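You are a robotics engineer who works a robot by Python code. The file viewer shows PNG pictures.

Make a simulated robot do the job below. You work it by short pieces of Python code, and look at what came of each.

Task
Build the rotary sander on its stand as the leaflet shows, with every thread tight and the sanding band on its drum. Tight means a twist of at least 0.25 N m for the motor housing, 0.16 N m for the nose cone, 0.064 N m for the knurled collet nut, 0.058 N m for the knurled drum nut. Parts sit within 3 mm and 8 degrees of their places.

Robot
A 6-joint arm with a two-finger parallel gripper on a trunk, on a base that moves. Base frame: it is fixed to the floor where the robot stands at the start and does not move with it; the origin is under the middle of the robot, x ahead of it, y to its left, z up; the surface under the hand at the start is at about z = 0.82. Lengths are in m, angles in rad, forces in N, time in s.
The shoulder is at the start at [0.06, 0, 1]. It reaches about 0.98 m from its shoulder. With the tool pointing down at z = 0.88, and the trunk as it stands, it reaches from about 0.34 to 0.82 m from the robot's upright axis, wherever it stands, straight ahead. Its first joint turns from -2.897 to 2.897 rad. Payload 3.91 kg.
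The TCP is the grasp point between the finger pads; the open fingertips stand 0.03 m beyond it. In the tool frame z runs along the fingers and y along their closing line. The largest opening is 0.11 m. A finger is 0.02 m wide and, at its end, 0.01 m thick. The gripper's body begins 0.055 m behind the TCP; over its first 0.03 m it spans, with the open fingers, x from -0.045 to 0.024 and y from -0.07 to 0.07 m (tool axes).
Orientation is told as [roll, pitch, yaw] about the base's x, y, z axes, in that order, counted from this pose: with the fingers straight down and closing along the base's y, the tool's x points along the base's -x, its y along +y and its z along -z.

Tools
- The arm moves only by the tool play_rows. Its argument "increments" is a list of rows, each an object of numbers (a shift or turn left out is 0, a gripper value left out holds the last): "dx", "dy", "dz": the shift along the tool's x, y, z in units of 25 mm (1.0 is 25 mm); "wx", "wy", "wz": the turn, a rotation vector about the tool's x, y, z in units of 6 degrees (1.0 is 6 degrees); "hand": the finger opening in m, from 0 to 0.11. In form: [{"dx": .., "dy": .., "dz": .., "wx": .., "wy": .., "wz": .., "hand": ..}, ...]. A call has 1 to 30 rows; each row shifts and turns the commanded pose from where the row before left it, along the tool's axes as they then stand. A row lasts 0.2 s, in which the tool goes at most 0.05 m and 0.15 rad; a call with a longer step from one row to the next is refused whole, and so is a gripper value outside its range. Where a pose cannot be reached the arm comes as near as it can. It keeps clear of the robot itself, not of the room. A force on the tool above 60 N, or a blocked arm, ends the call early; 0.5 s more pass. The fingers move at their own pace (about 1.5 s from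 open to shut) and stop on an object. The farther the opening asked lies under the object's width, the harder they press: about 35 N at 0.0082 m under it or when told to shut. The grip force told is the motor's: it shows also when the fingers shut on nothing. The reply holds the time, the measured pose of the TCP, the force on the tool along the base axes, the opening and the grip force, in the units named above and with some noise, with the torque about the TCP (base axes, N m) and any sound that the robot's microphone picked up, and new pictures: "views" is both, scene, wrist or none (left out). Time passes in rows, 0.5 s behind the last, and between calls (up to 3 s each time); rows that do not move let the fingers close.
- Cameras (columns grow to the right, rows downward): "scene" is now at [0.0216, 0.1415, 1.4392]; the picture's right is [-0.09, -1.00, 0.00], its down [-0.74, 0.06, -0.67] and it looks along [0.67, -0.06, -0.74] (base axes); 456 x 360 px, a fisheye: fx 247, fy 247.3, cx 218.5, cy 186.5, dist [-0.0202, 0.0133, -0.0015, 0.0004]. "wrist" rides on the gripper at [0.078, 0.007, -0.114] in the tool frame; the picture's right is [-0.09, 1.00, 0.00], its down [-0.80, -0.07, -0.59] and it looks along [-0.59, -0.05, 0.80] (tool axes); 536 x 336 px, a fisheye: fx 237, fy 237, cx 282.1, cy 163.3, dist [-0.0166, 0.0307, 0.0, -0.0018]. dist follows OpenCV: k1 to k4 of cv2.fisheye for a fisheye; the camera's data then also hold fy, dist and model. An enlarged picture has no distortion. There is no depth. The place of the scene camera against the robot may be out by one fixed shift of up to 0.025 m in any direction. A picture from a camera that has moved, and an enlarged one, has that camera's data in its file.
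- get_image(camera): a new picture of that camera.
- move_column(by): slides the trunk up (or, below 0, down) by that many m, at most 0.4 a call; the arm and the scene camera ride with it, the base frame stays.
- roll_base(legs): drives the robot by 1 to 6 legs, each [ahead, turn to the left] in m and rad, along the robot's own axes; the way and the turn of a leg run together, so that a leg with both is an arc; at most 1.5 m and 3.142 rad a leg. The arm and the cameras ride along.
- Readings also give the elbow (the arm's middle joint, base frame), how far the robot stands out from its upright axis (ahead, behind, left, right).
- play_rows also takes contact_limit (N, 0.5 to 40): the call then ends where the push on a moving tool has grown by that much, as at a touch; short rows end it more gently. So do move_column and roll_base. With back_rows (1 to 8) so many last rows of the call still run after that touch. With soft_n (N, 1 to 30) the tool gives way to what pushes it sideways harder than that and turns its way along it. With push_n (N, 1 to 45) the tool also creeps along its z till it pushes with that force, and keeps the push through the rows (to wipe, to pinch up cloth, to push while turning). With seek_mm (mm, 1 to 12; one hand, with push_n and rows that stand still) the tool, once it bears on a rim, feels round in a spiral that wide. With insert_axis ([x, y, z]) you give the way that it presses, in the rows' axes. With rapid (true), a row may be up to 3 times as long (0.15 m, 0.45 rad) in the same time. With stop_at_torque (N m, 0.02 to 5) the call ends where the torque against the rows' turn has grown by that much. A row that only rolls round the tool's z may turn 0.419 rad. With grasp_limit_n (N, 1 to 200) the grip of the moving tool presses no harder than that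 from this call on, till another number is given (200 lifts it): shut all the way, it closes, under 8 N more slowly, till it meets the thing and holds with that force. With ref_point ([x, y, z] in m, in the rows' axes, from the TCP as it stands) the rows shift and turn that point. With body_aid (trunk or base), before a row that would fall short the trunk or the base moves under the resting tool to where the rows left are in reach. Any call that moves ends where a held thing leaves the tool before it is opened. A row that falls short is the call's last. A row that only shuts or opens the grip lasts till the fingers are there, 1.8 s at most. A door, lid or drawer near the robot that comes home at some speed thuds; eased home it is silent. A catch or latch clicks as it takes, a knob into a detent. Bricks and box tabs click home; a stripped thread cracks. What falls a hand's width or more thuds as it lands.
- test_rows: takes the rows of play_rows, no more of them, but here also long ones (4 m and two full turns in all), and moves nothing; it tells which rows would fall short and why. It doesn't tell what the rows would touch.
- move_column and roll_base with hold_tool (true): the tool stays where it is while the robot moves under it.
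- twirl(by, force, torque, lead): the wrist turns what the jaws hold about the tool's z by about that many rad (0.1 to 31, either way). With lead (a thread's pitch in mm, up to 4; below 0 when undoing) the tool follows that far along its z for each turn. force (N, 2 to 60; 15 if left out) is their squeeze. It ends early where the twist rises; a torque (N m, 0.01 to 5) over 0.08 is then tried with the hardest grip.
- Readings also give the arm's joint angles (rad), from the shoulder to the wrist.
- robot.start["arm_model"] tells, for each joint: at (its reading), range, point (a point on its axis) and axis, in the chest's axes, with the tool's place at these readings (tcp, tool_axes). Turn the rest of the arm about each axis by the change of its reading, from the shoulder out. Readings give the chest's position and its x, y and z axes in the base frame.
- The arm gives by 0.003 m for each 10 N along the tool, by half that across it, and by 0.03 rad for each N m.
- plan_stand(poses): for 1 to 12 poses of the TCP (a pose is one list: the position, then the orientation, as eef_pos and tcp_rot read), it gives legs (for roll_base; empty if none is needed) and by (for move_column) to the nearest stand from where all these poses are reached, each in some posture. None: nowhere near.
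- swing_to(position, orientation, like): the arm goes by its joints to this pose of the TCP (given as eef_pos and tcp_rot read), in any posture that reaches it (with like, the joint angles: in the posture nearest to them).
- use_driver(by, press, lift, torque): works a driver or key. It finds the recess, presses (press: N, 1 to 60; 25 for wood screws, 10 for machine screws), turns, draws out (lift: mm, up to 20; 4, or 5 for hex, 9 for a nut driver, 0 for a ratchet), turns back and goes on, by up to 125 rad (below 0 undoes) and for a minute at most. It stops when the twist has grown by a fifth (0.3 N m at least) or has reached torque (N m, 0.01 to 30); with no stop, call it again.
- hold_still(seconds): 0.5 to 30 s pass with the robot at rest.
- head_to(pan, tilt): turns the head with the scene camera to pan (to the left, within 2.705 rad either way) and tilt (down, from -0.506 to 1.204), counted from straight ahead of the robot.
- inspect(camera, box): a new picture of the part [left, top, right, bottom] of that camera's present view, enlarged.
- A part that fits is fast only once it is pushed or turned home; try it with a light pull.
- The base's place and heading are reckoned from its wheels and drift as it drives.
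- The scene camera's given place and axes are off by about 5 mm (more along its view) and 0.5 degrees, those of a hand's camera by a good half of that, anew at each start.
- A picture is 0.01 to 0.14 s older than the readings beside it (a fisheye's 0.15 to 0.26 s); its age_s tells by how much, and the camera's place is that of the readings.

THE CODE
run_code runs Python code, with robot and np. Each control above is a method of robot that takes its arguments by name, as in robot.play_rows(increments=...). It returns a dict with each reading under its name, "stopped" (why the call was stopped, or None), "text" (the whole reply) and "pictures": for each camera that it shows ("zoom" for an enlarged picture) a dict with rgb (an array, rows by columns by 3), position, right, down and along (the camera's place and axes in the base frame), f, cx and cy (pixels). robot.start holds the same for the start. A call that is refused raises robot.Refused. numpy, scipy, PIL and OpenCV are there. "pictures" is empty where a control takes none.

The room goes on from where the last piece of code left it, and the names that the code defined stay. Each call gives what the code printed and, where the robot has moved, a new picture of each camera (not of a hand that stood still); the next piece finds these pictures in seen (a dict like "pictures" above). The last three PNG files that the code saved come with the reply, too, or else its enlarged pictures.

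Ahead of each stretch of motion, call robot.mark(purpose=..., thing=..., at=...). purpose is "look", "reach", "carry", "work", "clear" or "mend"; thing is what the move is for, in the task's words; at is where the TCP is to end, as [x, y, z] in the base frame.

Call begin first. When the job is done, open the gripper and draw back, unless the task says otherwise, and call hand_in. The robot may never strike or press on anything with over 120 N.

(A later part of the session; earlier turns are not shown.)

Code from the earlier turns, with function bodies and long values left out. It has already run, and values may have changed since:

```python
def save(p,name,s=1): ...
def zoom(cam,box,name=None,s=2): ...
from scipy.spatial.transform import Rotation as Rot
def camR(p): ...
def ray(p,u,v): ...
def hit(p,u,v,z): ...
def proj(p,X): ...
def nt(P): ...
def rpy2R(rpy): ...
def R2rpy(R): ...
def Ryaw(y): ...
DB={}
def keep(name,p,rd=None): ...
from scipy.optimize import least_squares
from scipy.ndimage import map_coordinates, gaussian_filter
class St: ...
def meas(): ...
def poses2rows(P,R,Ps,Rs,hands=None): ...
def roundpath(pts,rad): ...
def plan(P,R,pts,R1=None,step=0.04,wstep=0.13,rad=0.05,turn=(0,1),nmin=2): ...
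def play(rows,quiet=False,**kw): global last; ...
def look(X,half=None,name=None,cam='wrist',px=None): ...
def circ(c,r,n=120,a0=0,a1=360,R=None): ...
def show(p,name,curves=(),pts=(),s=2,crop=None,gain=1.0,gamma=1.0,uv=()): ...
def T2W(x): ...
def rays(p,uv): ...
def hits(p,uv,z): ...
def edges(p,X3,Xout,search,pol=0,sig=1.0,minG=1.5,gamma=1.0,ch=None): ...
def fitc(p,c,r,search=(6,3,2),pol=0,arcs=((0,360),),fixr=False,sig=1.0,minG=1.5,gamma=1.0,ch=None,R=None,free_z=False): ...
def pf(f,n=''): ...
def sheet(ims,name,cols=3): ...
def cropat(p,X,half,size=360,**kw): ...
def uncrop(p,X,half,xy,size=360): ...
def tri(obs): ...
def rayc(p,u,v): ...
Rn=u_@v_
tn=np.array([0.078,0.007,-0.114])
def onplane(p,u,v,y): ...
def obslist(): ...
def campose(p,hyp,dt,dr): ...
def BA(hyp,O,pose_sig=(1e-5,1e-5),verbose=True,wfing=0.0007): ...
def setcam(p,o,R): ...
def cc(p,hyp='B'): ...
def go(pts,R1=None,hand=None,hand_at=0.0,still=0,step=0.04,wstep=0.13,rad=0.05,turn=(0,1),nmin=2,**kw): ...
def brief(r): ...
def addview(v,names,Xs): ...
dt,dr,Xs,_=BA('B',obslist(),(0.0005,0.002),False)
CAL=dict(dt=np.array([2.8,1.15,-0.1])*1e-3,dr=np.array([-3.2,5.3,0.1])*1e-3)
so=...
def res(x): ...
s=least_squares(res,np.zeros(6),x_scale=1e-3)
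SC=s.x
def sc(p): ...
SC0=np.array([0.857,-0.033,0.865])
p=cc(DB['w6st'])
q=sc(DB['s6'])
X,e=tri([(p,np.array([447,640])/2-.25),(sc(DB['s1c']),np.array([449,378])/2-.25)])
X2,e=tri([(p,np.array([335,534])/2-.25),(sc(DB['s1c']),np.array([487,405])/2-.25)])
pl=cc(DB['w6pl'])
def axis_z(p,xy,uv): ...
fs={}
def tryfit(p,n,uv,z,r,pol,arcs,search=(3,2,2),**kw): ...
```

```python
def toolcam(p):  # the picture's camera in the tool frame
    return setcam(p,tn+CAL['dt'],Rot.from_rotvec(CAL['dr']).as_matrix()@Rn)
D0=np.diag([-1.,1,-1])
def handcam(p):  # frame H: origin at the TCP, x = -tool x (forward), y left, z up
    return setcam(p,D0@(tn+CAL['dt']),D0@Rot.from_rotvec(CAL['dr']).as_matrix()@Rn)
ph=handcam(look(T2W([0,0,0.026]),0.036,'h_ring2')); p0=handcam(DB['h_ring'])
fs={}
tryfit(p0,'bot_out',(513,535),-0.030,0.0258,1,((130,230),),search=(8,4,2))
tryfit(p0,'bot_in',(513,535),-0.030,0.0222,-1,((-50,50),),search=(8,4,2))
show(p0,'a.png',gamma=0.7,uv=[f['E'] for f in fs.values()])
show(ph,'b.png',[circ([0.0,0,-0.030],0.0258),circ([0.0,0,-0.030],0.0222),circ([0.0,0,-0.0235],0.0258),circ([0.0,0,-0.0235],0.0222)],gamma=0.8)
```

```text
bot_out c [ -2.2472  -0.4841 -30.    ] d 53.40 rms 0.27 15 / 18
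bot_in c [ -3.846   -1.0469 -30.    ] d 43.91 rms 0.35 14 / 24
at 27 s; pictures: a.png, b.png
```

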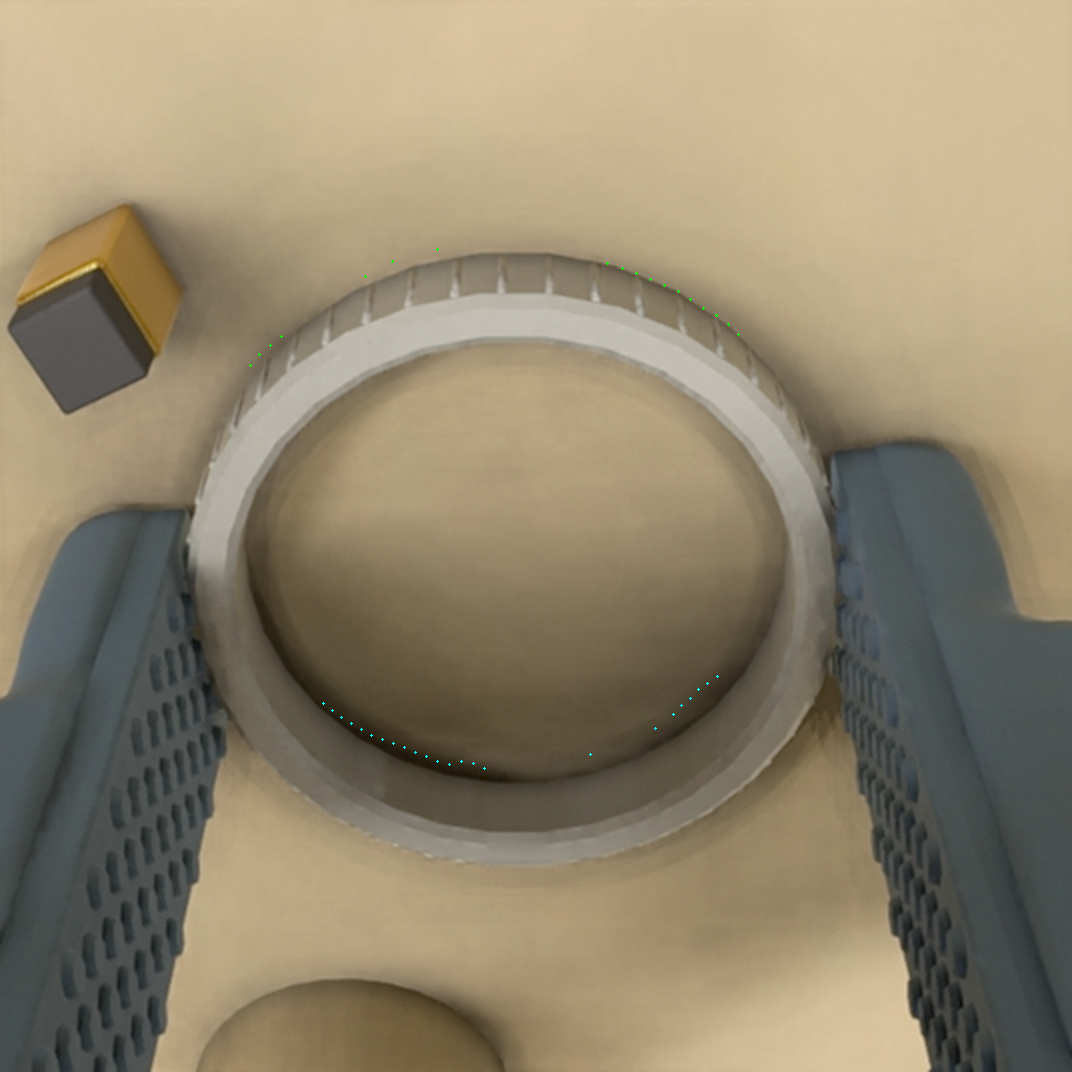

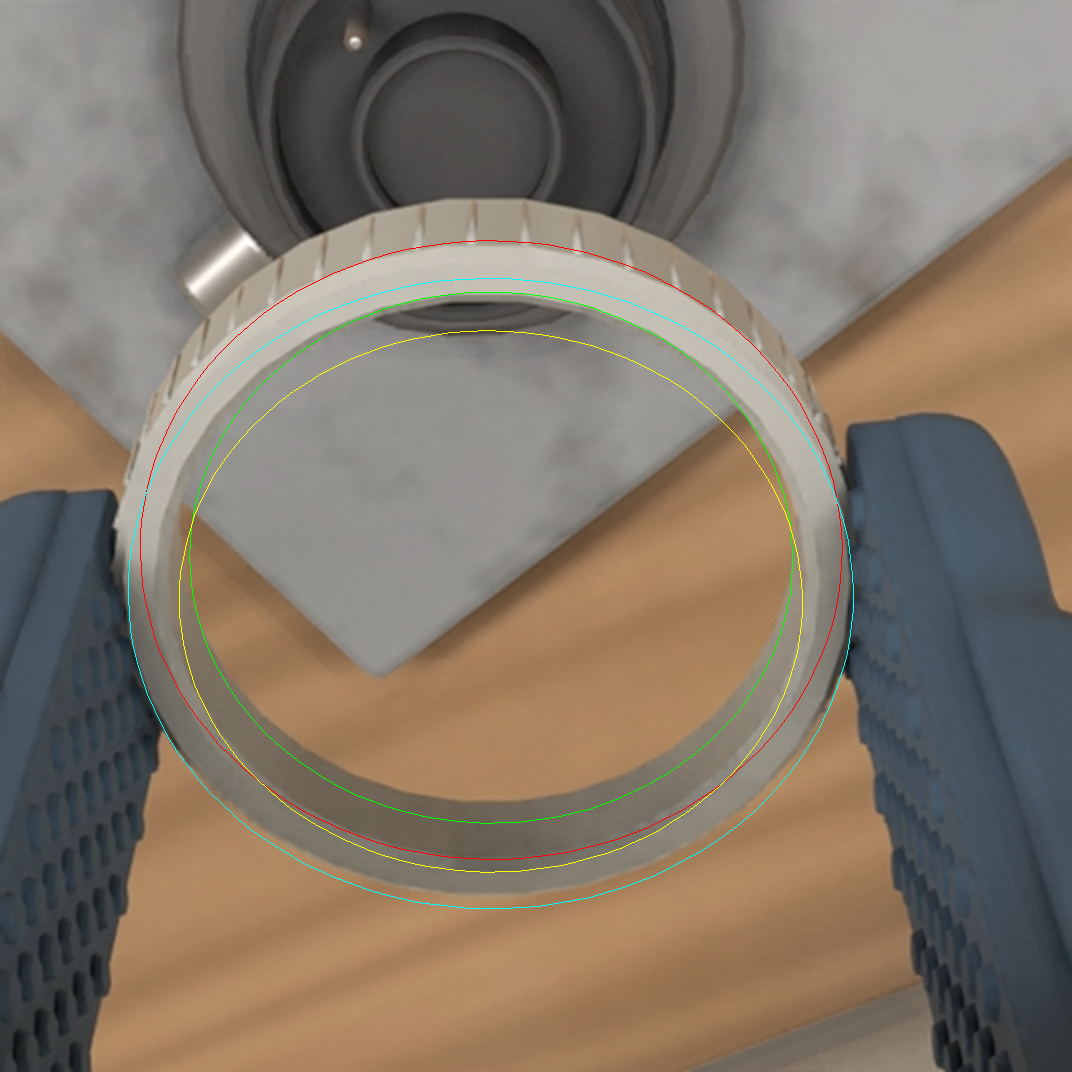

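```python
class NS(dict):
    __getattr__=dict.__getitem__
def edges2(im,q,n,search,pol,minG):
    s=np.arange(-search-1,search+1.01,0.25); S=q[:,None,:]+s[None,:,None]*n[:,None,:]; H,Wd=im.shape[:2]
    V=np.stack([map_coordinates(im[...,c],[S[...,1],S[...,0]],order=1,mode='nearest') for c in range(im.shape[2])],-1)
    V=gaussian_filter(V,(0,2.0,0),mode='nearest')
    G=np.gradient(V,0.25,axis=1); M=np.sqrt((G**2).mean(-1))
    if pol: M=M*(np.sign(G.sum(-1))==pol)
    out=[];idx=[]
    for i in range(len(q)):
        if not(2<q[i,0]<Wd-3 and 2<q[i,1]<H-3): continue
        m=M[i]; pk=np.where((m[1:-1]>=m[:-2])&(m[1:-1]>m[2:])&(m[1:-1]>minG))[0]+1
        pk=pk[np.abs(s[pk])<=search]
        if not len(pk): continue
        j=pk[np.argmax(m[pk]*np.exp(-0.5*(s[pk]/(1.2*search))**2))]
        den=m[j-1]-2*m[j]+m[j+1]; dj=0.5*(m[j-1]-m[j+1])/den if den<0 else 0
        out.append(q[i]+(s[j]+dj*0.25)*n[i]); idx.append(i)
    return np.array(out).reshape(-1,2),np.array(idx,int)
def item(p,fun,inside,pol=0,name='',gamma=0.6,minG=0.5,ch=None,w=1.0,sig=0.7):
    return NS(p=p,fun=fun,inside=inside,pol=pol,name=name,gamma=gamma,minG=minG,ch=ch,w=w,sig=sig)
def arc(p,cf,rf,a0,a1,pol=0,name='',Rf=None,n=None,**kw):
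    n=n or max(8,int(abs(a1-a0)/360*140))
    return item(p,lambda v:circ(cf(v),rf(v),n,a0,a1,None if Rf is None else Rf(v)),cf,pol,name,**kw)
def solve(par,items,search=(6,3,1.5),quiet=False,extra=None):
    names=[k for k,v in par.items() if isinstance(v,tuple)]; fixed={k:v for k,v in par.items() if not isinstance(v,tuple)}
    x0=np.array([par[k][0] for k in names],float); sg=np.array([par[k][1] for k in names],float); x=x0.copy()
    V=lambda x:NS({**fixed,**dict(zip(names,x))})
    cam=lambda it,v: it.p(v) if callable(it.p) else it.p
    for it in items:
        im=(cam(it,V(x))['rgb']/255.)**it.gamma*255
        if it.ch is not None: im=(im@np.array(it.ch,float))[...,None]
        it['im']=gaussian_filter(im,(it.sig,it.sig,0))
    for s_ in search:
        v=V(x)
        for it in items:
            p=cam(it,v); q=proj(p,it.fun(v)); tg=np.gradient(q,axis=0); tg/=np.linalg.norm(tg,axis=1)[:,None]+1e-12
            n=np.c_[-tg[:,1],tg[:,0]]; n*=np.sign(np.sum(n*(q-proj(p,it.inside(v))),1))[:,None]
            E,idx=edges2(it.im,q,n,s_,it.pol,it.minG); it['E']=E; it['idx']=idx; it['n']=n[idx]; it['N']=len(q)
        def ri(it,v): return np.sum((proj(cam(it,v),it.fun(v))[it.idx]-it.E)*it.n,1)
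        def res(x):
            v=V(x); o=[ri(it,v)/0.5*it.w for it in items]+[(x-x0)/sg]
            if extra: o.append(np.atleast_1d(extra(v)))
            return np.concatenate(o)
        sol=least_squares(res,x,loss='cauchy' if s_<4 else 'soft_l1',x_scale=np.minimum(sg,1e-3)); x=sol.x
    v=V(x)
    try: sd=np.sqrt(np.diag(np.linalg.inv(sol.jac.T@sol.jac)))
    except Exception: sd=x*0
    if not quiet:
        print('  '.join('%s=%.2f(%.2f)'%(k,a*1000,b*1000) for k,a,b in zip(names,x,sd)))
        print('   '+'; '.join('%s %d/%d m%.2f s%.2f'%(it.name,(np.abs(ri(it,v))<1).sum(),it.N,np.median(ri(it,v)) if len(it.idx) else 0,np.std(np.clip(ri(it,v),-1,1)) if len(it.idx) else 0) for it in items))
    for it in items: it['im']=None
    return v
def showfit(items,v,name,which=None,**kw):
    cam=lambda it: it.p(v) if callable(it.p) else it.p
    p=cam(items[0]) if which is None else which
    its=[it for it in items if cam(it)['rgb'] is p['rgb']]
    kw.setdefault('gamma',0.7)
    return show(cam(its[0]),name,[it.fun(v) for it in its],uv=[it.E for it in its if len(it.E)],**kw)
def tiltR(a,b): return Rot.from_rotvec([a,b,0]).as_matrix()
def rev(v,z,pre=''):
    R=tiltR(v.get(pre+'a',0),v.get(pre+'b',0)); return np.array([v[pre+'x'],v[pre+'y'],v[pre+'z']])+R@np.array([0,0,z])
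def revarc(p,zf,rf,a0,a1,pol=0,name='',pre='',**kw):
    g=lambda f:(f if callable(f) else (lambda v:v[f]) if isinstance(f,str) else (lambda v:f))
    zf,rf=g(zf),g(rf)
    return arc(p,lambda v:rev(v,zf(v),pre),rf,a0,a1,pol,name,Rf=lambda v:tiltR(v.get(pre+'a',0),v.get(pre+'b',0)),**kw)
its=[revarc(ph,0,'ro',125,235,0,'bot_out'),revarc(ph,0,'ri',-70,70,0,'bot_in'),revarc(ph,'h','ri',110,250,0,'top_in'),revarc(ph,'h','ro',-50,50,0,'top_out')]
v=solve(dict(x=(-0.002,0.01),y=(-0.0004,0.01),z=-0.0295,h=(0.006,0.002),ro=(0.0263,0.002),ri=(0.0222,0.002)),its,(8,4,2))
showfit(its,v,'a.png')
```

```text
x=-3.03(0.04)  y=-0.00(0.02)  h=8.00(0.14)  ro=25.92(0.04)  ri=22.64(0.03)
   bot_out 39/42 m0.01 s0.40; bot_in 49/54 m-0.01 s0.48; top_in 37/54 m-0.23 s0.64; top_out 35/38 m0.18 s0.63
at 27 s; pictures: a.png
```

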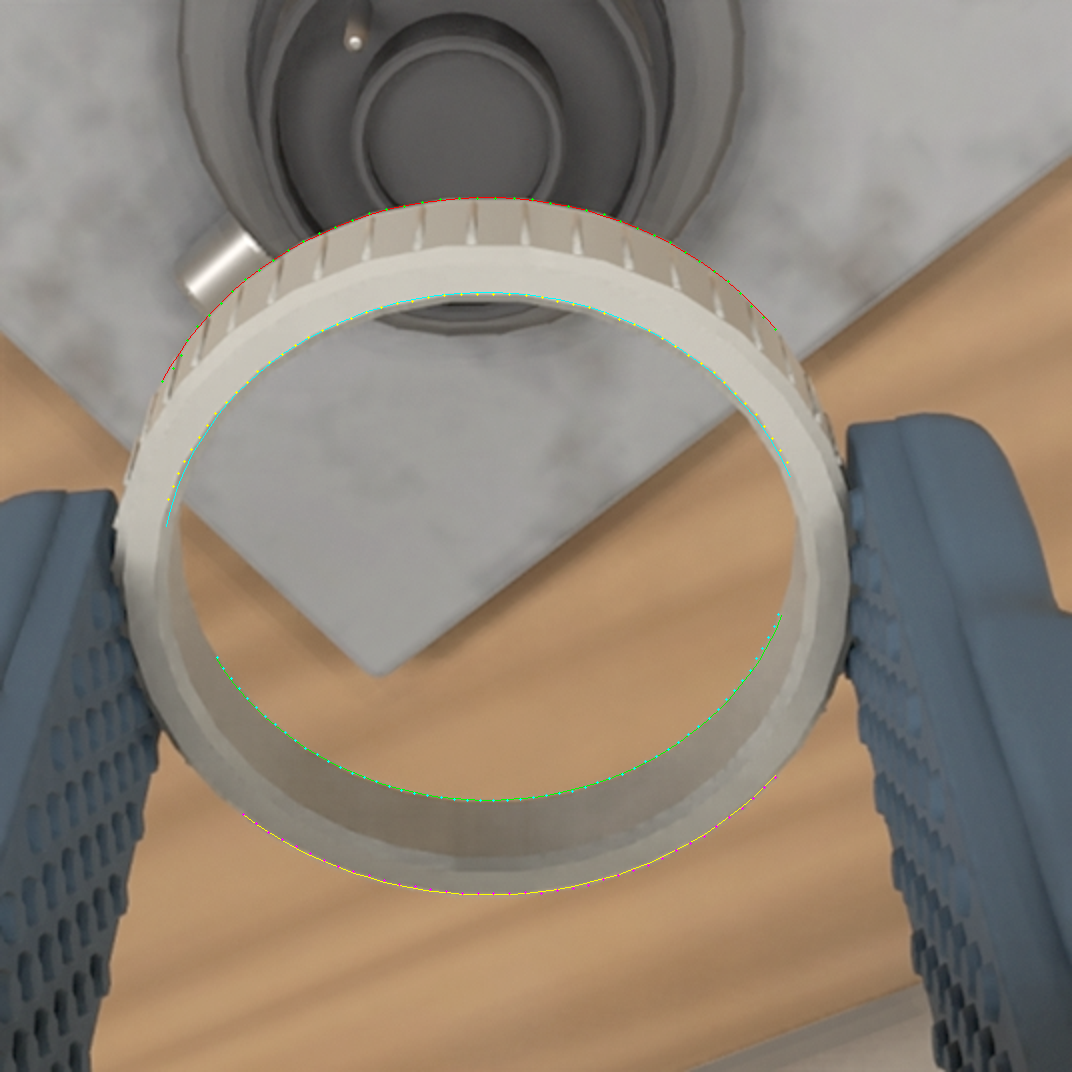

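```python
robot.mark(purpose='carry',thing='the speed ring',at=[0.8605,-0.038,0.88])
r=go([[0.860,-0.0375,0.96],[0.860,-0.0375,0.905]],step=0.025,rad=0.02,still=2)
p=cc(look(T2W([0.003,0,0.036]),0.045,'w7st')); show(p,'a.png',gamma=0.6)
p=cc(look([0.8575,-0.038,0.83],0.10,'w7pl')); show(p,'b.png',gamma=0.8)
show(keep('s7',zoom('scene',[255,130,315,190])),'c.png',gamma=0.6)
```

```text
t=28.8 P=[0.8597, -0.0379, 0.9033] rot=[0.001, -0.001, -0.002] F=[-0.1, -0.5, 0.8] T=[-0.01, 0.02, -0.01] gap=0.0505 grip=12.6 meanF=[-0.26, -0.11, 0.03]
  rows 8 meas-cmd mm [-0.3 -0.4 -1.7] mrad [ 1. -1. -2.]
at 29 s; pictures: scene, wrist, a.png, b.png, c.png
```

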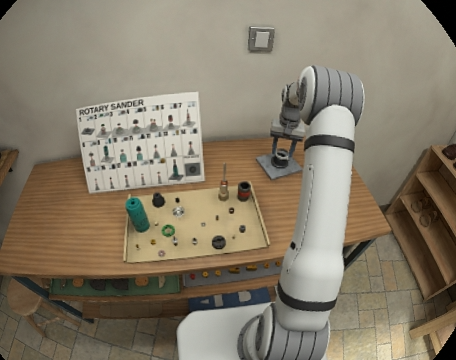

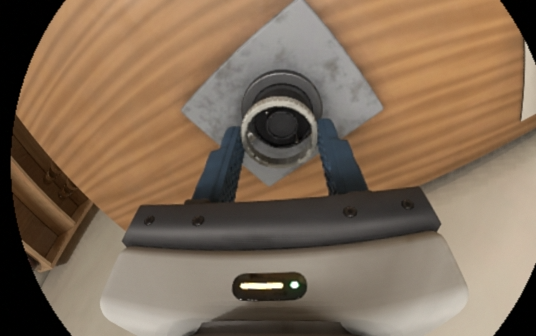

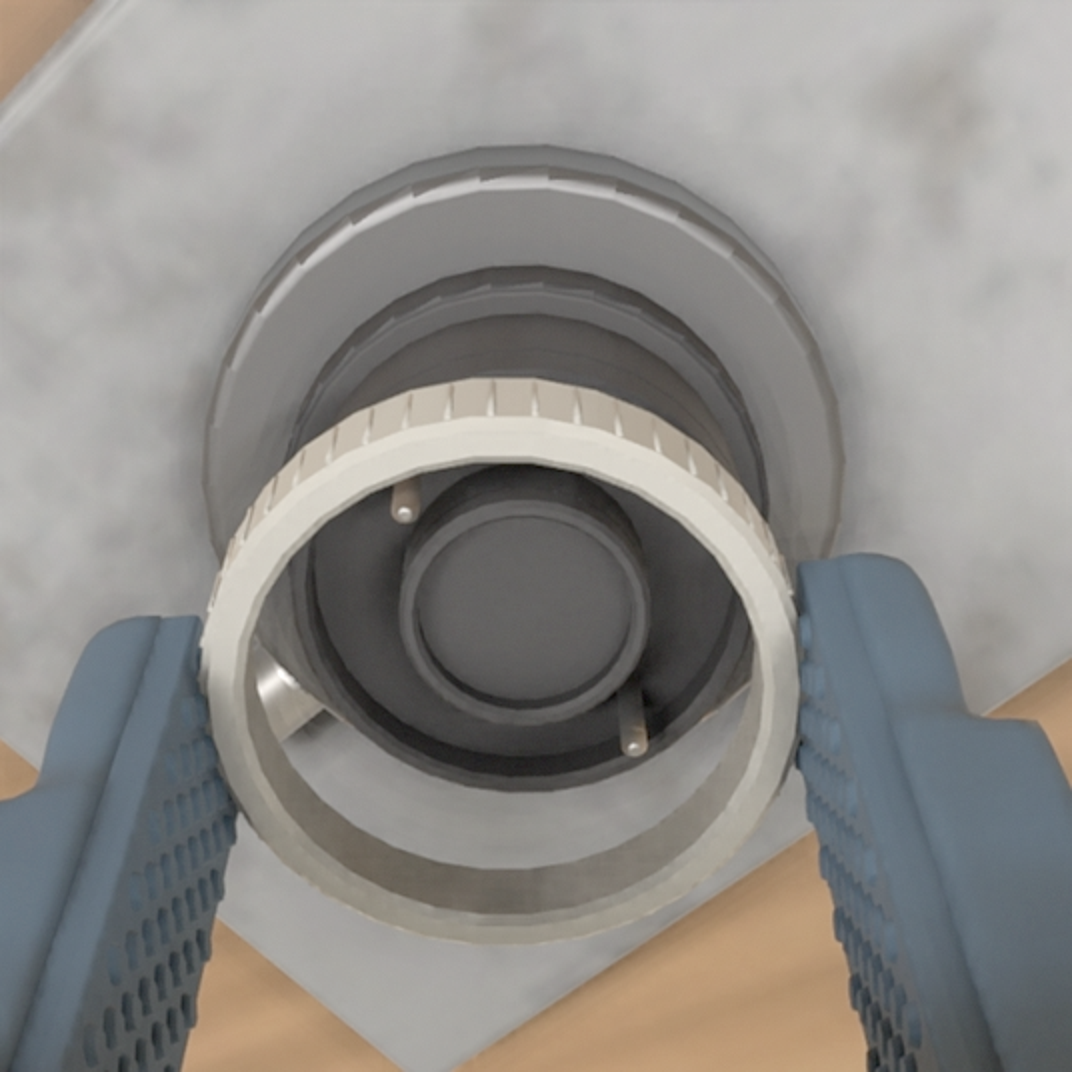

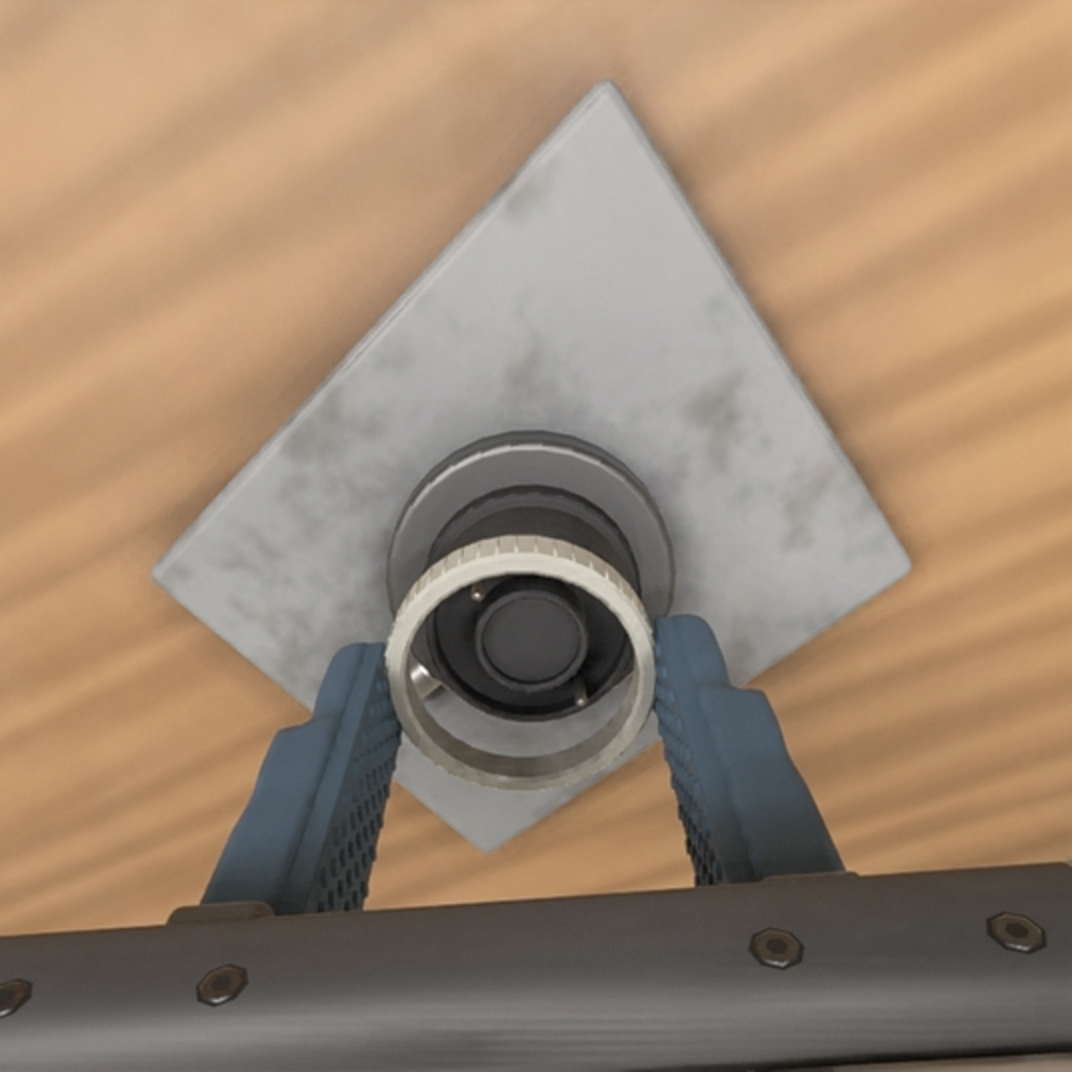

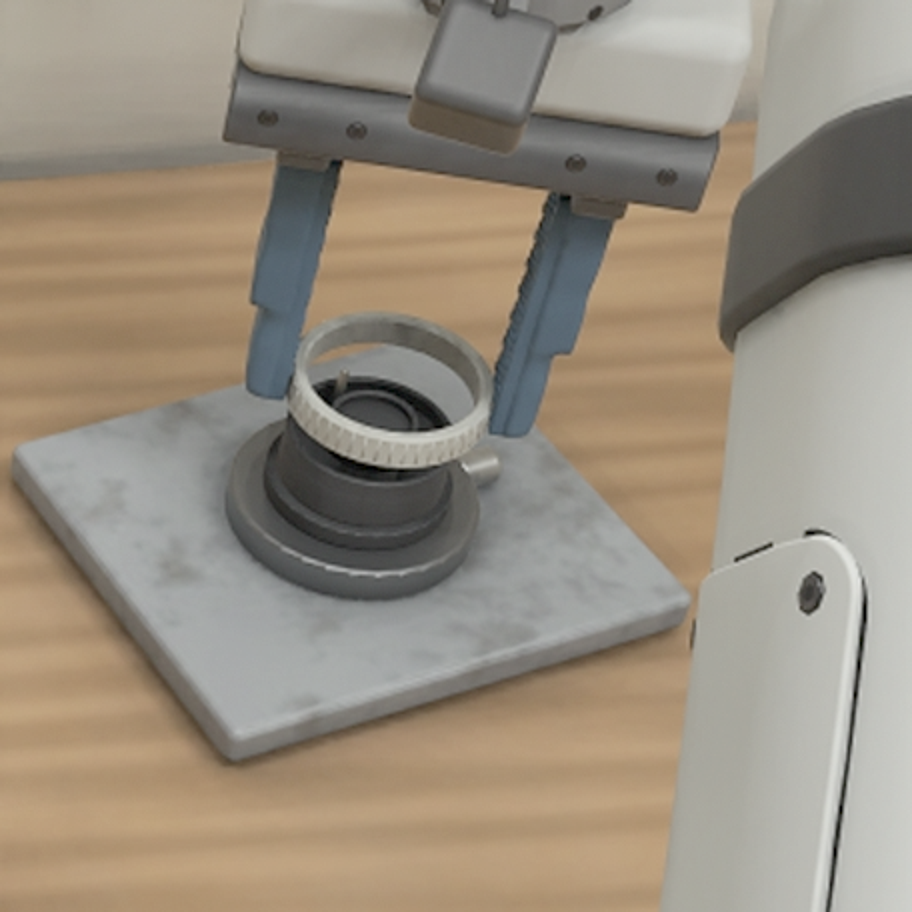

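```python
def camv(p,pre,pivot=None):
    R0_=camR(p); o0=np.array(p['position']); pv=o0 if pivot is None else np.array(pivot); cache={}
    def f(v):
        key=tuple(v.get(pre+k,0.) for k in 'xyzabc')
        if key not in cache:
            if len(cache)>50: cache.clear()
            Rr=Rot.from_rotvec(key[3:]).as_matrix(); cache[key]=setcam(p,pv+Rr@(o0-pv)+key[:3],Rr@R0_)
        return cache[key]
    return f
def posepar(pre,st_=0.0008,sr=0.003): return {pre+k:(0.,st_ if k in 'xyz' else sr) for k in 'xyzabc'}
def camR(p): return np.array([p['right'],p['down'],p['along']],float).T
def handpose(p,v=None,pre=None):
    P=p['eef'].copy(); R=rpy2R(p['rpy'])@D0   # frame H in the world
    if v is not None:
        P=P+[v.get(pre+k,0.) for k in 'xyz']; R=Rot.from_rotvec([v.get(pre+k,0.) for k in 'abc']).as_matrix()@R
    return P,R
def wcam(name,pre): return camv(cc(DB[name]),pre,DB[name]['eef'])
def line(p,f0,f1,inside,pol=0,name='',n=30,t=(0.08,0.92),**kw):
    tt=np.linspace(t[0],t[1],n)[:,None]
    return item(p,lambda v:f0(v)*(1-tt)+f1(v)*tt,inside,pol,name,**kw)
def corner(i,zk='zp'):
    sx,sy=[(-1,-1),(1,-1),(1,1),(-1,1)][i%4]
    return lambda v:np.array([v.x+sx*v.pa*np.cos(v.th)-sy*v.pb*np.sin(v.th),v.y+sx*v.pa*np.sin(v.th)+sy*v.pb*np.cos(v.th),v[zk]])
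SM=dict(x=0.8575,y=-0.038,z=0.,zb=0.8673,rbi=0.01025,rbo=0.0117,zc=0.8633,rci=0.02037,rco=0.0217,zs=0.850,rs=0.0243,zd=0.842,rd=0.0325,zp=0.832,pa=0.060,pb=0.069,th=0.62)
v=NS(SM)
for nm,k in (('w7st','a.png'),('w7pl','b.png'),('s6','c.png')):
    p=cc(DB[nm]) if nm[0]=='w' else sc(DB[nm])
    show(p,k,[circ(rev(v,v[z]),v[r]) for z,r in (('zb','rbi'),('zb','rbo'),('zc','rci'),('zc','rco'),('zs','rco'),('zd','rs'),('zp','rd'))]+[np.array([corner(i)(v) for i in range(5)])],gamma=0.6)
```

```text
at 29 s; pictures: a.png, b.png, c.png
```

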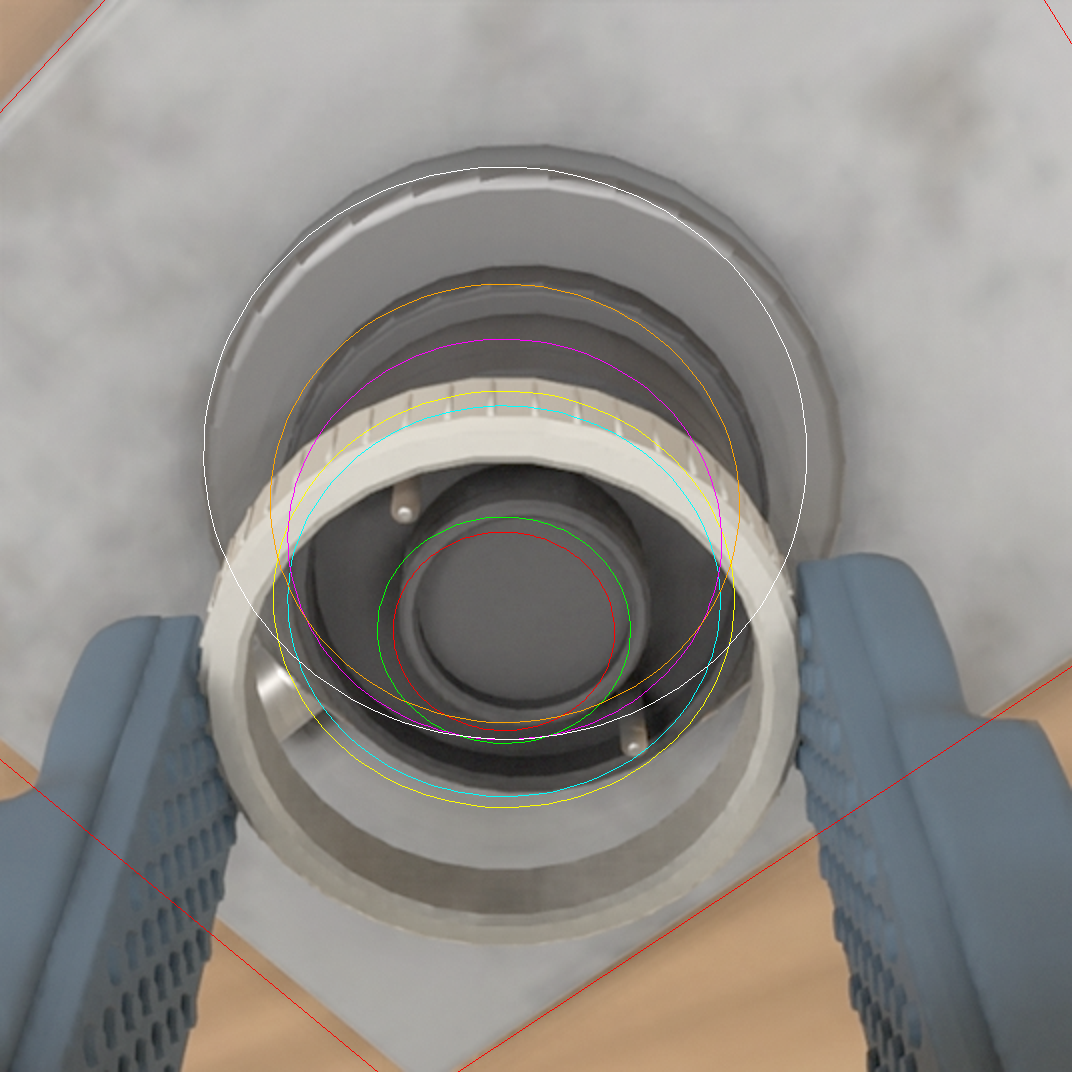

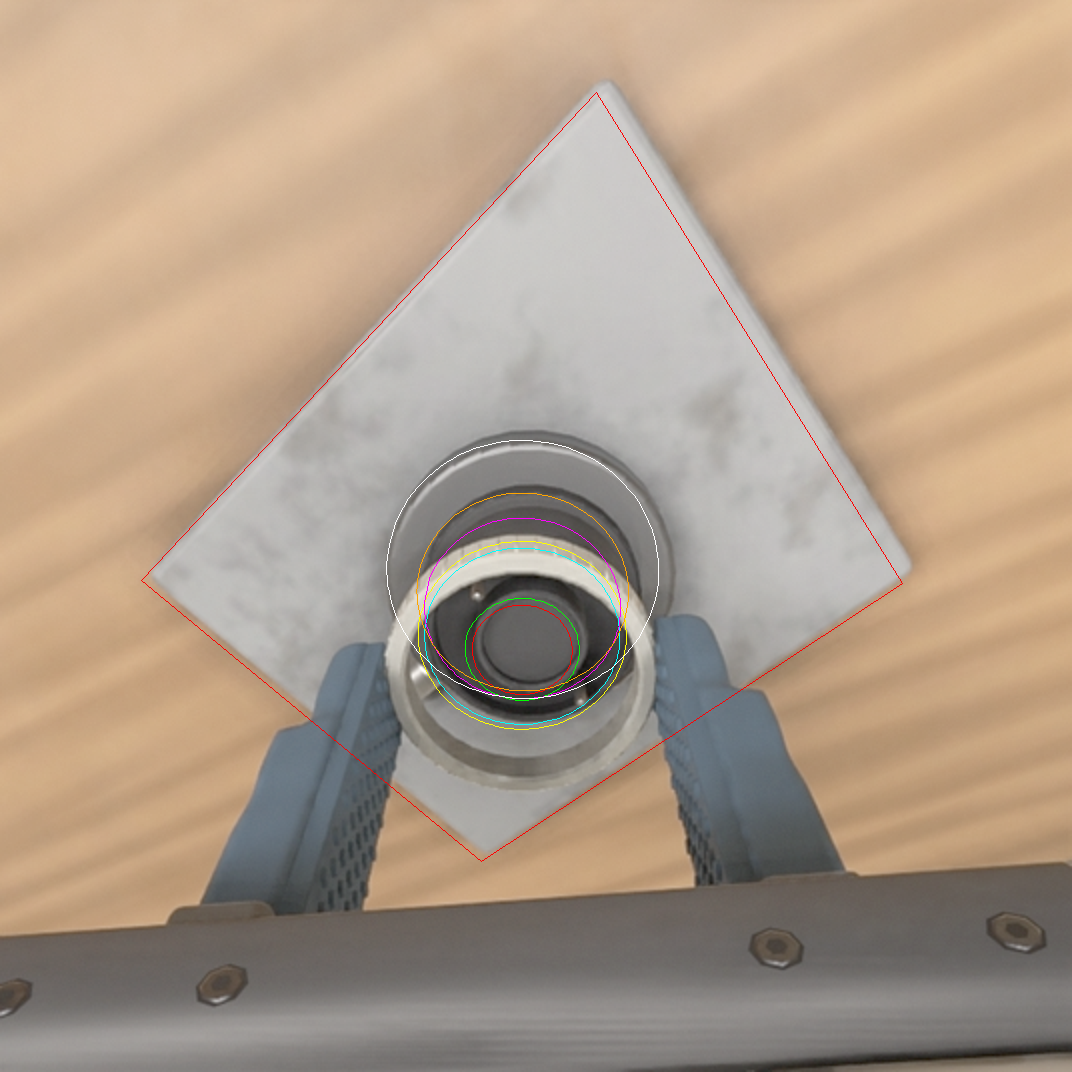

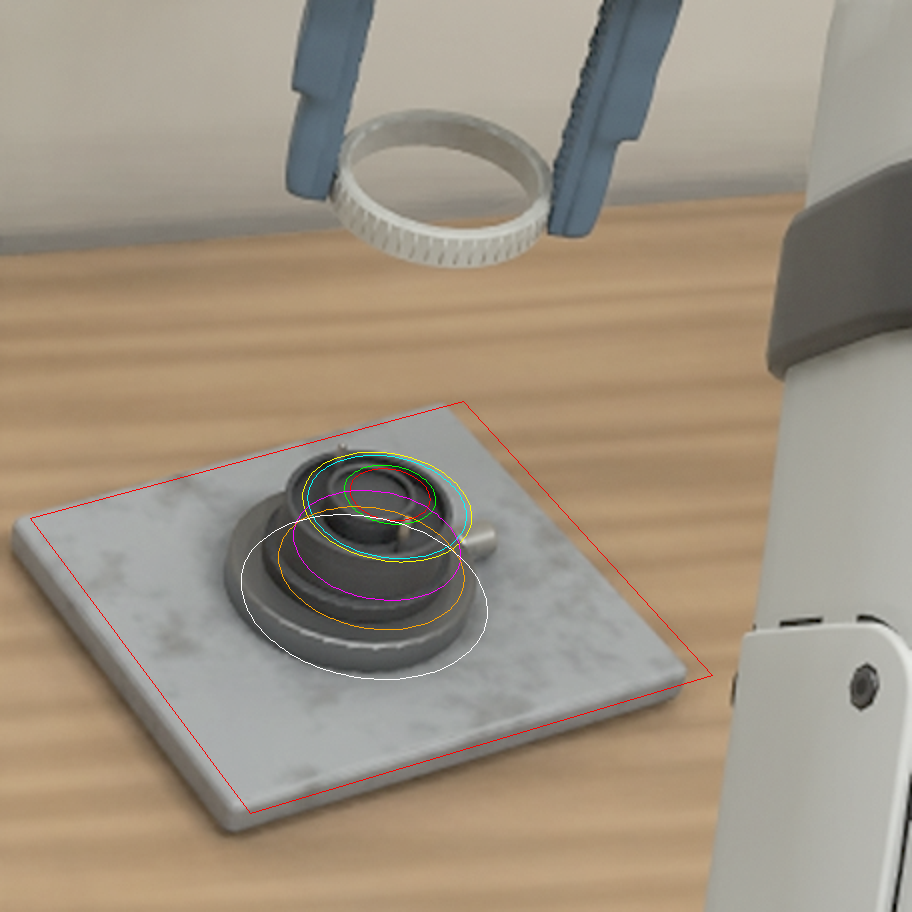

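```python
for k in ('w6st','w7st'):
    p=DB[k]; Rm=rpy2R(p['rpy']); print(k,Rm.T@(p['position']-p['eef'])*1000, Rot.from_matrix(Rm.T@camR(p)@Rn.T).as_rotvec()*1000,p['q'])
print('A:',hit(cc(DB['w6st'],'A'),447/2,640/2,0.8673),hit(cc(DB['w7st'],'A'),525/2,610/2,0.8673))
print('B:',hit(cc(DB['w6st']),447/2,640/2,0.8673),hit(cc(DB['w7st']),525/2,610/2,0.8673))
C={'w6st':wcam('w6st','6'),'w6pl':wcam('w6pl','6'),'w7st':wcam('w7st','7'),'w7pl':wcam('w7pl','7'),'s6':camv(sc(DB['s6']),'s'),'s7':camv(sc(DB['s7']),'s')}
def pin(sg): return lambda v:np.array([v.x+sg*v.rp*np.cos(v.tp),v.y+sg*v.rp*np.sin(v.tp),v.zt])
boss=lambda v:rev(v,v.zb)
def ringW(name,pre,dz=0.):
    def f(v):
        P,R=handpose(DB[name],v,pre); return P+R@np.array([-0.00303,0,-0.0295+dz])
    return f
po=[('w6st',boss,447,640),('w7st',boss,525,609),('s6',boss,371,490),('w6st',pin(-1),335,534),('w7st',pin(-1),404,513),('w7st',pin(1),634,747),('s6',pin(-1),406,521),('s6',pin(1),342,448),
 ('w6pl',corner(3),559,104),('w6pl',corner(0),95,608),('w6pl',corner(1),450,943),('w6pl',corner(2),894,602),
 ('w7pl',corner(3),606,77),('w7pl',corner(0),150,573),('w7pl',corner(1),489,853),('w7pl',corner(2),914,568),
 ('s6',corner(3),230,812),('s6',corner(0),688,668),('s6',corner(1),440,402),('s6',corner(2),10,524),
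 ('s6',ringW('w6st','6',0.008),446,173),('s7',ringW('w7st','7',0.008),392,375)]
def psolve(par,po,quiet=False,extra=None,cams=None):
    cams=cams or C
    names=[k for k,v in par.items() if isinstance(v,tuple)]; fixed={k:v for k,v in par.items() if not isinstance(v,tuple)}
    x0=np.array([par[k][0] for k in names],float); sg=np.array([par[k][1] for k in names],float)
    V=lambda x:NS({**fixed,**dict(zip(names,x))})
    def res(x):
        v=V(x); o=[(proj(cams[n](v) if isinstance(n,str) else n,f(v))-(np.array([a,b])/2-.25))/0.7 for n,f,a,b in po]+[(x-x0)/sg]
        if extra: o.append(np.atleast_1d(extra(v)))
        return np.concatenate(o)
    s=least_squares(res,x0,loss='soft_l1',x_scale=np.minimum(sg,1e-3)); sd=np.sqrt(np.diag(np.linalg.inv(s.jac.T@s.jac)))
    if not quiet:
        print('  '.join('%s=%.2f(%.2f)'%(k,a*1000,b*1000) for k,a,b in zip(names,s.x,sd))); print('   res',np.round(s.fun[:2*len(po)]*0.7,1))
    return V(s.x)
par={**SM,**{k:(SM[k],0.01) for k in ('x','y','zb','zp','pa','pb')},'th':(0.62,0.1),'rp':(0.015,0.005),'tp':(0.62,0.1),'zt':(0.871,0.01),**posepar('6',0.001),**posepar('7',0.001),**posepar('s',0.01,0.01)}
v1=psolve(par,po)
```

```text
w6st [  77.1874    5.9127 -112.6714] [2.0208 1.3968 3.6023] [0.267 0.635 0.    1.321 0.    1.182 0.077]
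w7st [  76.8971    6.061  -114.971 ] [ 1.4241 -0.2402  1.2835] [0.274 0.724 0.    1.408 0.    1.007 0.07 ]
A: [ 0.8569 -0.0398  0.8673] [ 0.8568 -0.0371  0.8673]
B: [ 0.857  -0.0381  0.8673] [ 0.8552 -0.0358  0.8673]
x=855.99(1.42)  y=-36.98(1.11)  zb=867.45(1.60)  zp=831.70(1.70)  pa=59.09(0.42)  pb=68.91(0.50)  th=629.55(2.71)  rp=15.51(0.16)  tp=634.97(6.81)  zt=872.22(1.56)  6x=-1.10(1.27)  6y=0.82(1.10)  6z=0.19(0.81)  6a=1.34(2.58)  6b=-0.94(2.62)  6c=-0.18(2.45)  7x=1.08(1.27)  7y=-0.98(1.11)  7z=-0.24(0.81)  7a=-2.40(2.70)  7b=-0.22(2.63)  7c=1.10(2.56)  sx=2.03(4.93)  sy=7.37(4.20)  sz=3.76(5.37)  sa=-11.63(5.39)  sb=5.07(3.99)  sc=-6.69(4.52)
   res [ 0.9  0.2 -0.4  0.4 -0.5  2.2  0.1 -0.5  0.2 -0.   0.2 -0.6  0.3 -1.7 -0.2 -2.   0.  -0.4 -0.4  1.4 -0.1  0.1 -0.5  0.4  0.2 -0.1  0.4  0.7 -0.4  0.1 -0.5
 -0.3  1.2  0.5 -0.2  2.3  0.1  0.2  0.6 -1.4 -1.9 -0.4 -0.   0.4]
at 29 s; pictures: none, as the robot has not moved
```

```python
def ringarc(cam,name,pre,dz,r,a0,a1,pol=0,nm=''):
    return arc(cam,ringW(name,pre,dz),lambda v:v[r],a0,a1,pol,nm,Rf=lambda v:handpose(DB[name],v,pre)[1])
ctr=lambda v:rev(v,v.zp)
CH=[1,0,-1]
def plate_items(cam,sides,tag):
    return [line(cam,corner(i,'ze'),corner(i+1,'ze'),ctr,1,tag+'e%d'%i,t=t,ch=CH,gamma=1.0,n=int(40*(t[1]-t[0]))+3) for i,t in sides]
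its=[revarc(C['w6st'],'zb','rbi',50,310,1,'6bi'),revarc(C['w6st'],'zb','rbo',110,250,-1,'6bo'),revarc(C['w6st'],'zc','rci',80,280,1,'6ci'),revarc(C['w6st'],'zs','rco',130,230,1,'6s'),
 revarc(C['w6st'],'zd','rs',120,240,1,'6d'),revarc(C['w6st'],'zp','rd',130,230,1,'6p'),
 revarc(C['w7st'],'zb','rbi',0,360,1,'7bi'),revarc(C['w7st'],'zb','rbo',110,250,-1,'7bo'),revarc(C['w7st'],'zc','rci',-70,25,1,'7ci'),revarc(C['w7st'],'zc','rco',-45,25,1,'7co'),revarc(C['w7st'],'zs','rco',135,225,1,'7s'),
 revarc(C['w7st'],'zd','rs',120,240,1,'7d'),revarc(C['w7st'],'zp','rd',130,230,1,'7p'),
 revarc(C['s6'],'zb','rbi',0,360,1,'sbi'),revarc(C['s6'],'zc','rco',-70,70,1,'sco'),revarc(C['s6'],'zp','rd',110,250,1,'sp'),revarc(C['s6'],'zd','rs',110,250,1,'sd'),
 revarc(C['s7'],'zp','rd',110,250,1,'s7p'),
 ringarc(C['s7'],'w7st','7',0,'ro',110,250,-1,'s7rb'),ringarc(C['s7'],'w7st','7',0.008,'ri',110,250,1,'s7rt'),ringarc(C['s6'],'w6st','6',0,'ro',110,250,0,'s6rb'),ringarc(C['s6'],'w6st','6',0.008,'ro',-60,60,0,'s6rt')]
its+=plate_items(C['w6pl'],[(3,(.05,.95)),(0,(.05,.55)),(0,(.72,.95)),(1,(.05,.42)),(1,(.55,.95)),(2,(.05,.95))],'6')
its+=plate_items(C['w7pl'],[(3,(.05,.95)),(0,(.05,.42)),(0,(.75,.95)),(1,(.05,.38)),(1,(.65,.95)),(2,(.05,.95))],'7')
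par2={k:((v1[k],par[k][1]) if isinstance(par[k],tuple) else par[k]) for k in par if k not in('rp','tp','zt')}
par2.update(rbi=(0.01025,.002),rbo=(0.0117,.002),zc=(0.8636,.003),rci=(0.0204,.002),rco=(0.0217,.002),zs=(0.849,.003),rs=(0.0245,.002),zd=(0.842,.003),rd=(0.0335,.002),zp=(0.8325,.003),ze=(0.8315,.003),ro=0.0259,ri=0.0225)
init=dict(par2)
def pri(v): return [v[p+k]/(0.001 if k in 'xyz' else 0.003) for p in '67' for k in 'xyzabc']
for p_ in '67':
    for k in 'xyzabc': par2[p_+k]=(v1[p_+k],0.02)
v2=solve(par2,its,(4,2.5,1.5),extra=pri)
showfit(its,v2,'a.png',C['w7st'](v2),gamma=0.6);showfit(its,v2,'b.png',C['w6st'](v2),gamma=0.6);showfit(its,v2,'c.png',C['s7'](v2),gamma=0.6,crop=(90,130,290,330),s=5)
print('ring-stand',(ringW('w7st','7')(v2)-rev(v2,v2.zc))*1000)
```

```text
x=856.61(1.63)  y=-37.15(1.76)  zb=868.12(0.76)  rbi=9.90(0.02)  rbo=11.30(0.02)  zc=864.10(0.77)  rci=19.99(0.04)  rco=21.77(0.05)  zs=850.70(0.79)  rs=24.17(0.06)  zd=843.95(0.76)  rd=33.40(0.08)  zp=834.88(0.77)  pa=59.82(0.10)  pb=69.73(0.11)  th=626.83(2.36)  6x=-0.59(1.61)  6y=0.63(1.76)  6z=-0.23(0.73)  6a=1.68(0.60)  6b=-1.53(1.27)  6c=-0.50(2.35)  7x=1.51(1.62)  7y=-1.28(1.76)  7z=-0.32(0.73)  7a=1.70(0.59)  7b=-2.77(1.55)  7c=1.07(2.37)  sx=-1.62(2.05)  sy=11.52(6.62)  sz=1.06(2.21)  sa=-14.81(0.98)  sb=-0.10(2.40)  sc=-9.73(9.41)  ze=831.69(0.80)
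   6bi 76/101 m-0.26 s0.48; 6bo 54/54 m-0.01 s0.29; 6ci 59/77 m-0.24 s0.58; 6s 38/38 m0.27 s0.21; 6d 46/46 m0.03 s0.30; 6p 11/38 m-0.17 s0.73; 7bi 120/140 m0.03 s0.46; 7bo 50/54 m0.05 s0.38; 7ci 35/36 m0.17 s0.26; 7co 27/27 m-0.27 s0.15; 7s 35/35 m-0.11 s0.21; 7d 46/46 m0.05 s0.33; 7p 12/38 m-0.16 s0.74; sbi 132/140 m0.25 s0.36; sco 51/54 m0.13 s0.36; sp 45/54 m0.23 s0.45; sd 54/54 m-0.12 s0.19; s7p 53/54 m-0.13 s0.53; s7rb 51/54 m-0.37 s0.27; s7rt 36/54 m0.79 s0.26; s6rb 54/54 m-0.11 s0.26; s6rt 46/46 m-0.19 s0.25; 6e3 39/39 m0.02 s0.09; 6e0 23/23 m-0.00 s0.08; 6e0 12/12 m-0.01 s0.06; 6e1 17/17 m0.05 s0.10; 6e1 18/18 m-0.02 s0.11; 6e2 39/39 m-0.02 s0.12; 7e3 39/39 m-0.06 s0.10; 7e0 17/17 m-0.08 s0.05; 7e0 10/10 m-0.04 s0.07; 7e1 16/16 m0.16 s0.07; 7e1 14/14 m-0.07 s0.29; 7e2 39/39 m0.06 s0.11
ring-stand [ 1.6755 -1.9568  9.3675]
at 29 s; pictures: a.png, b.png, c.png
```

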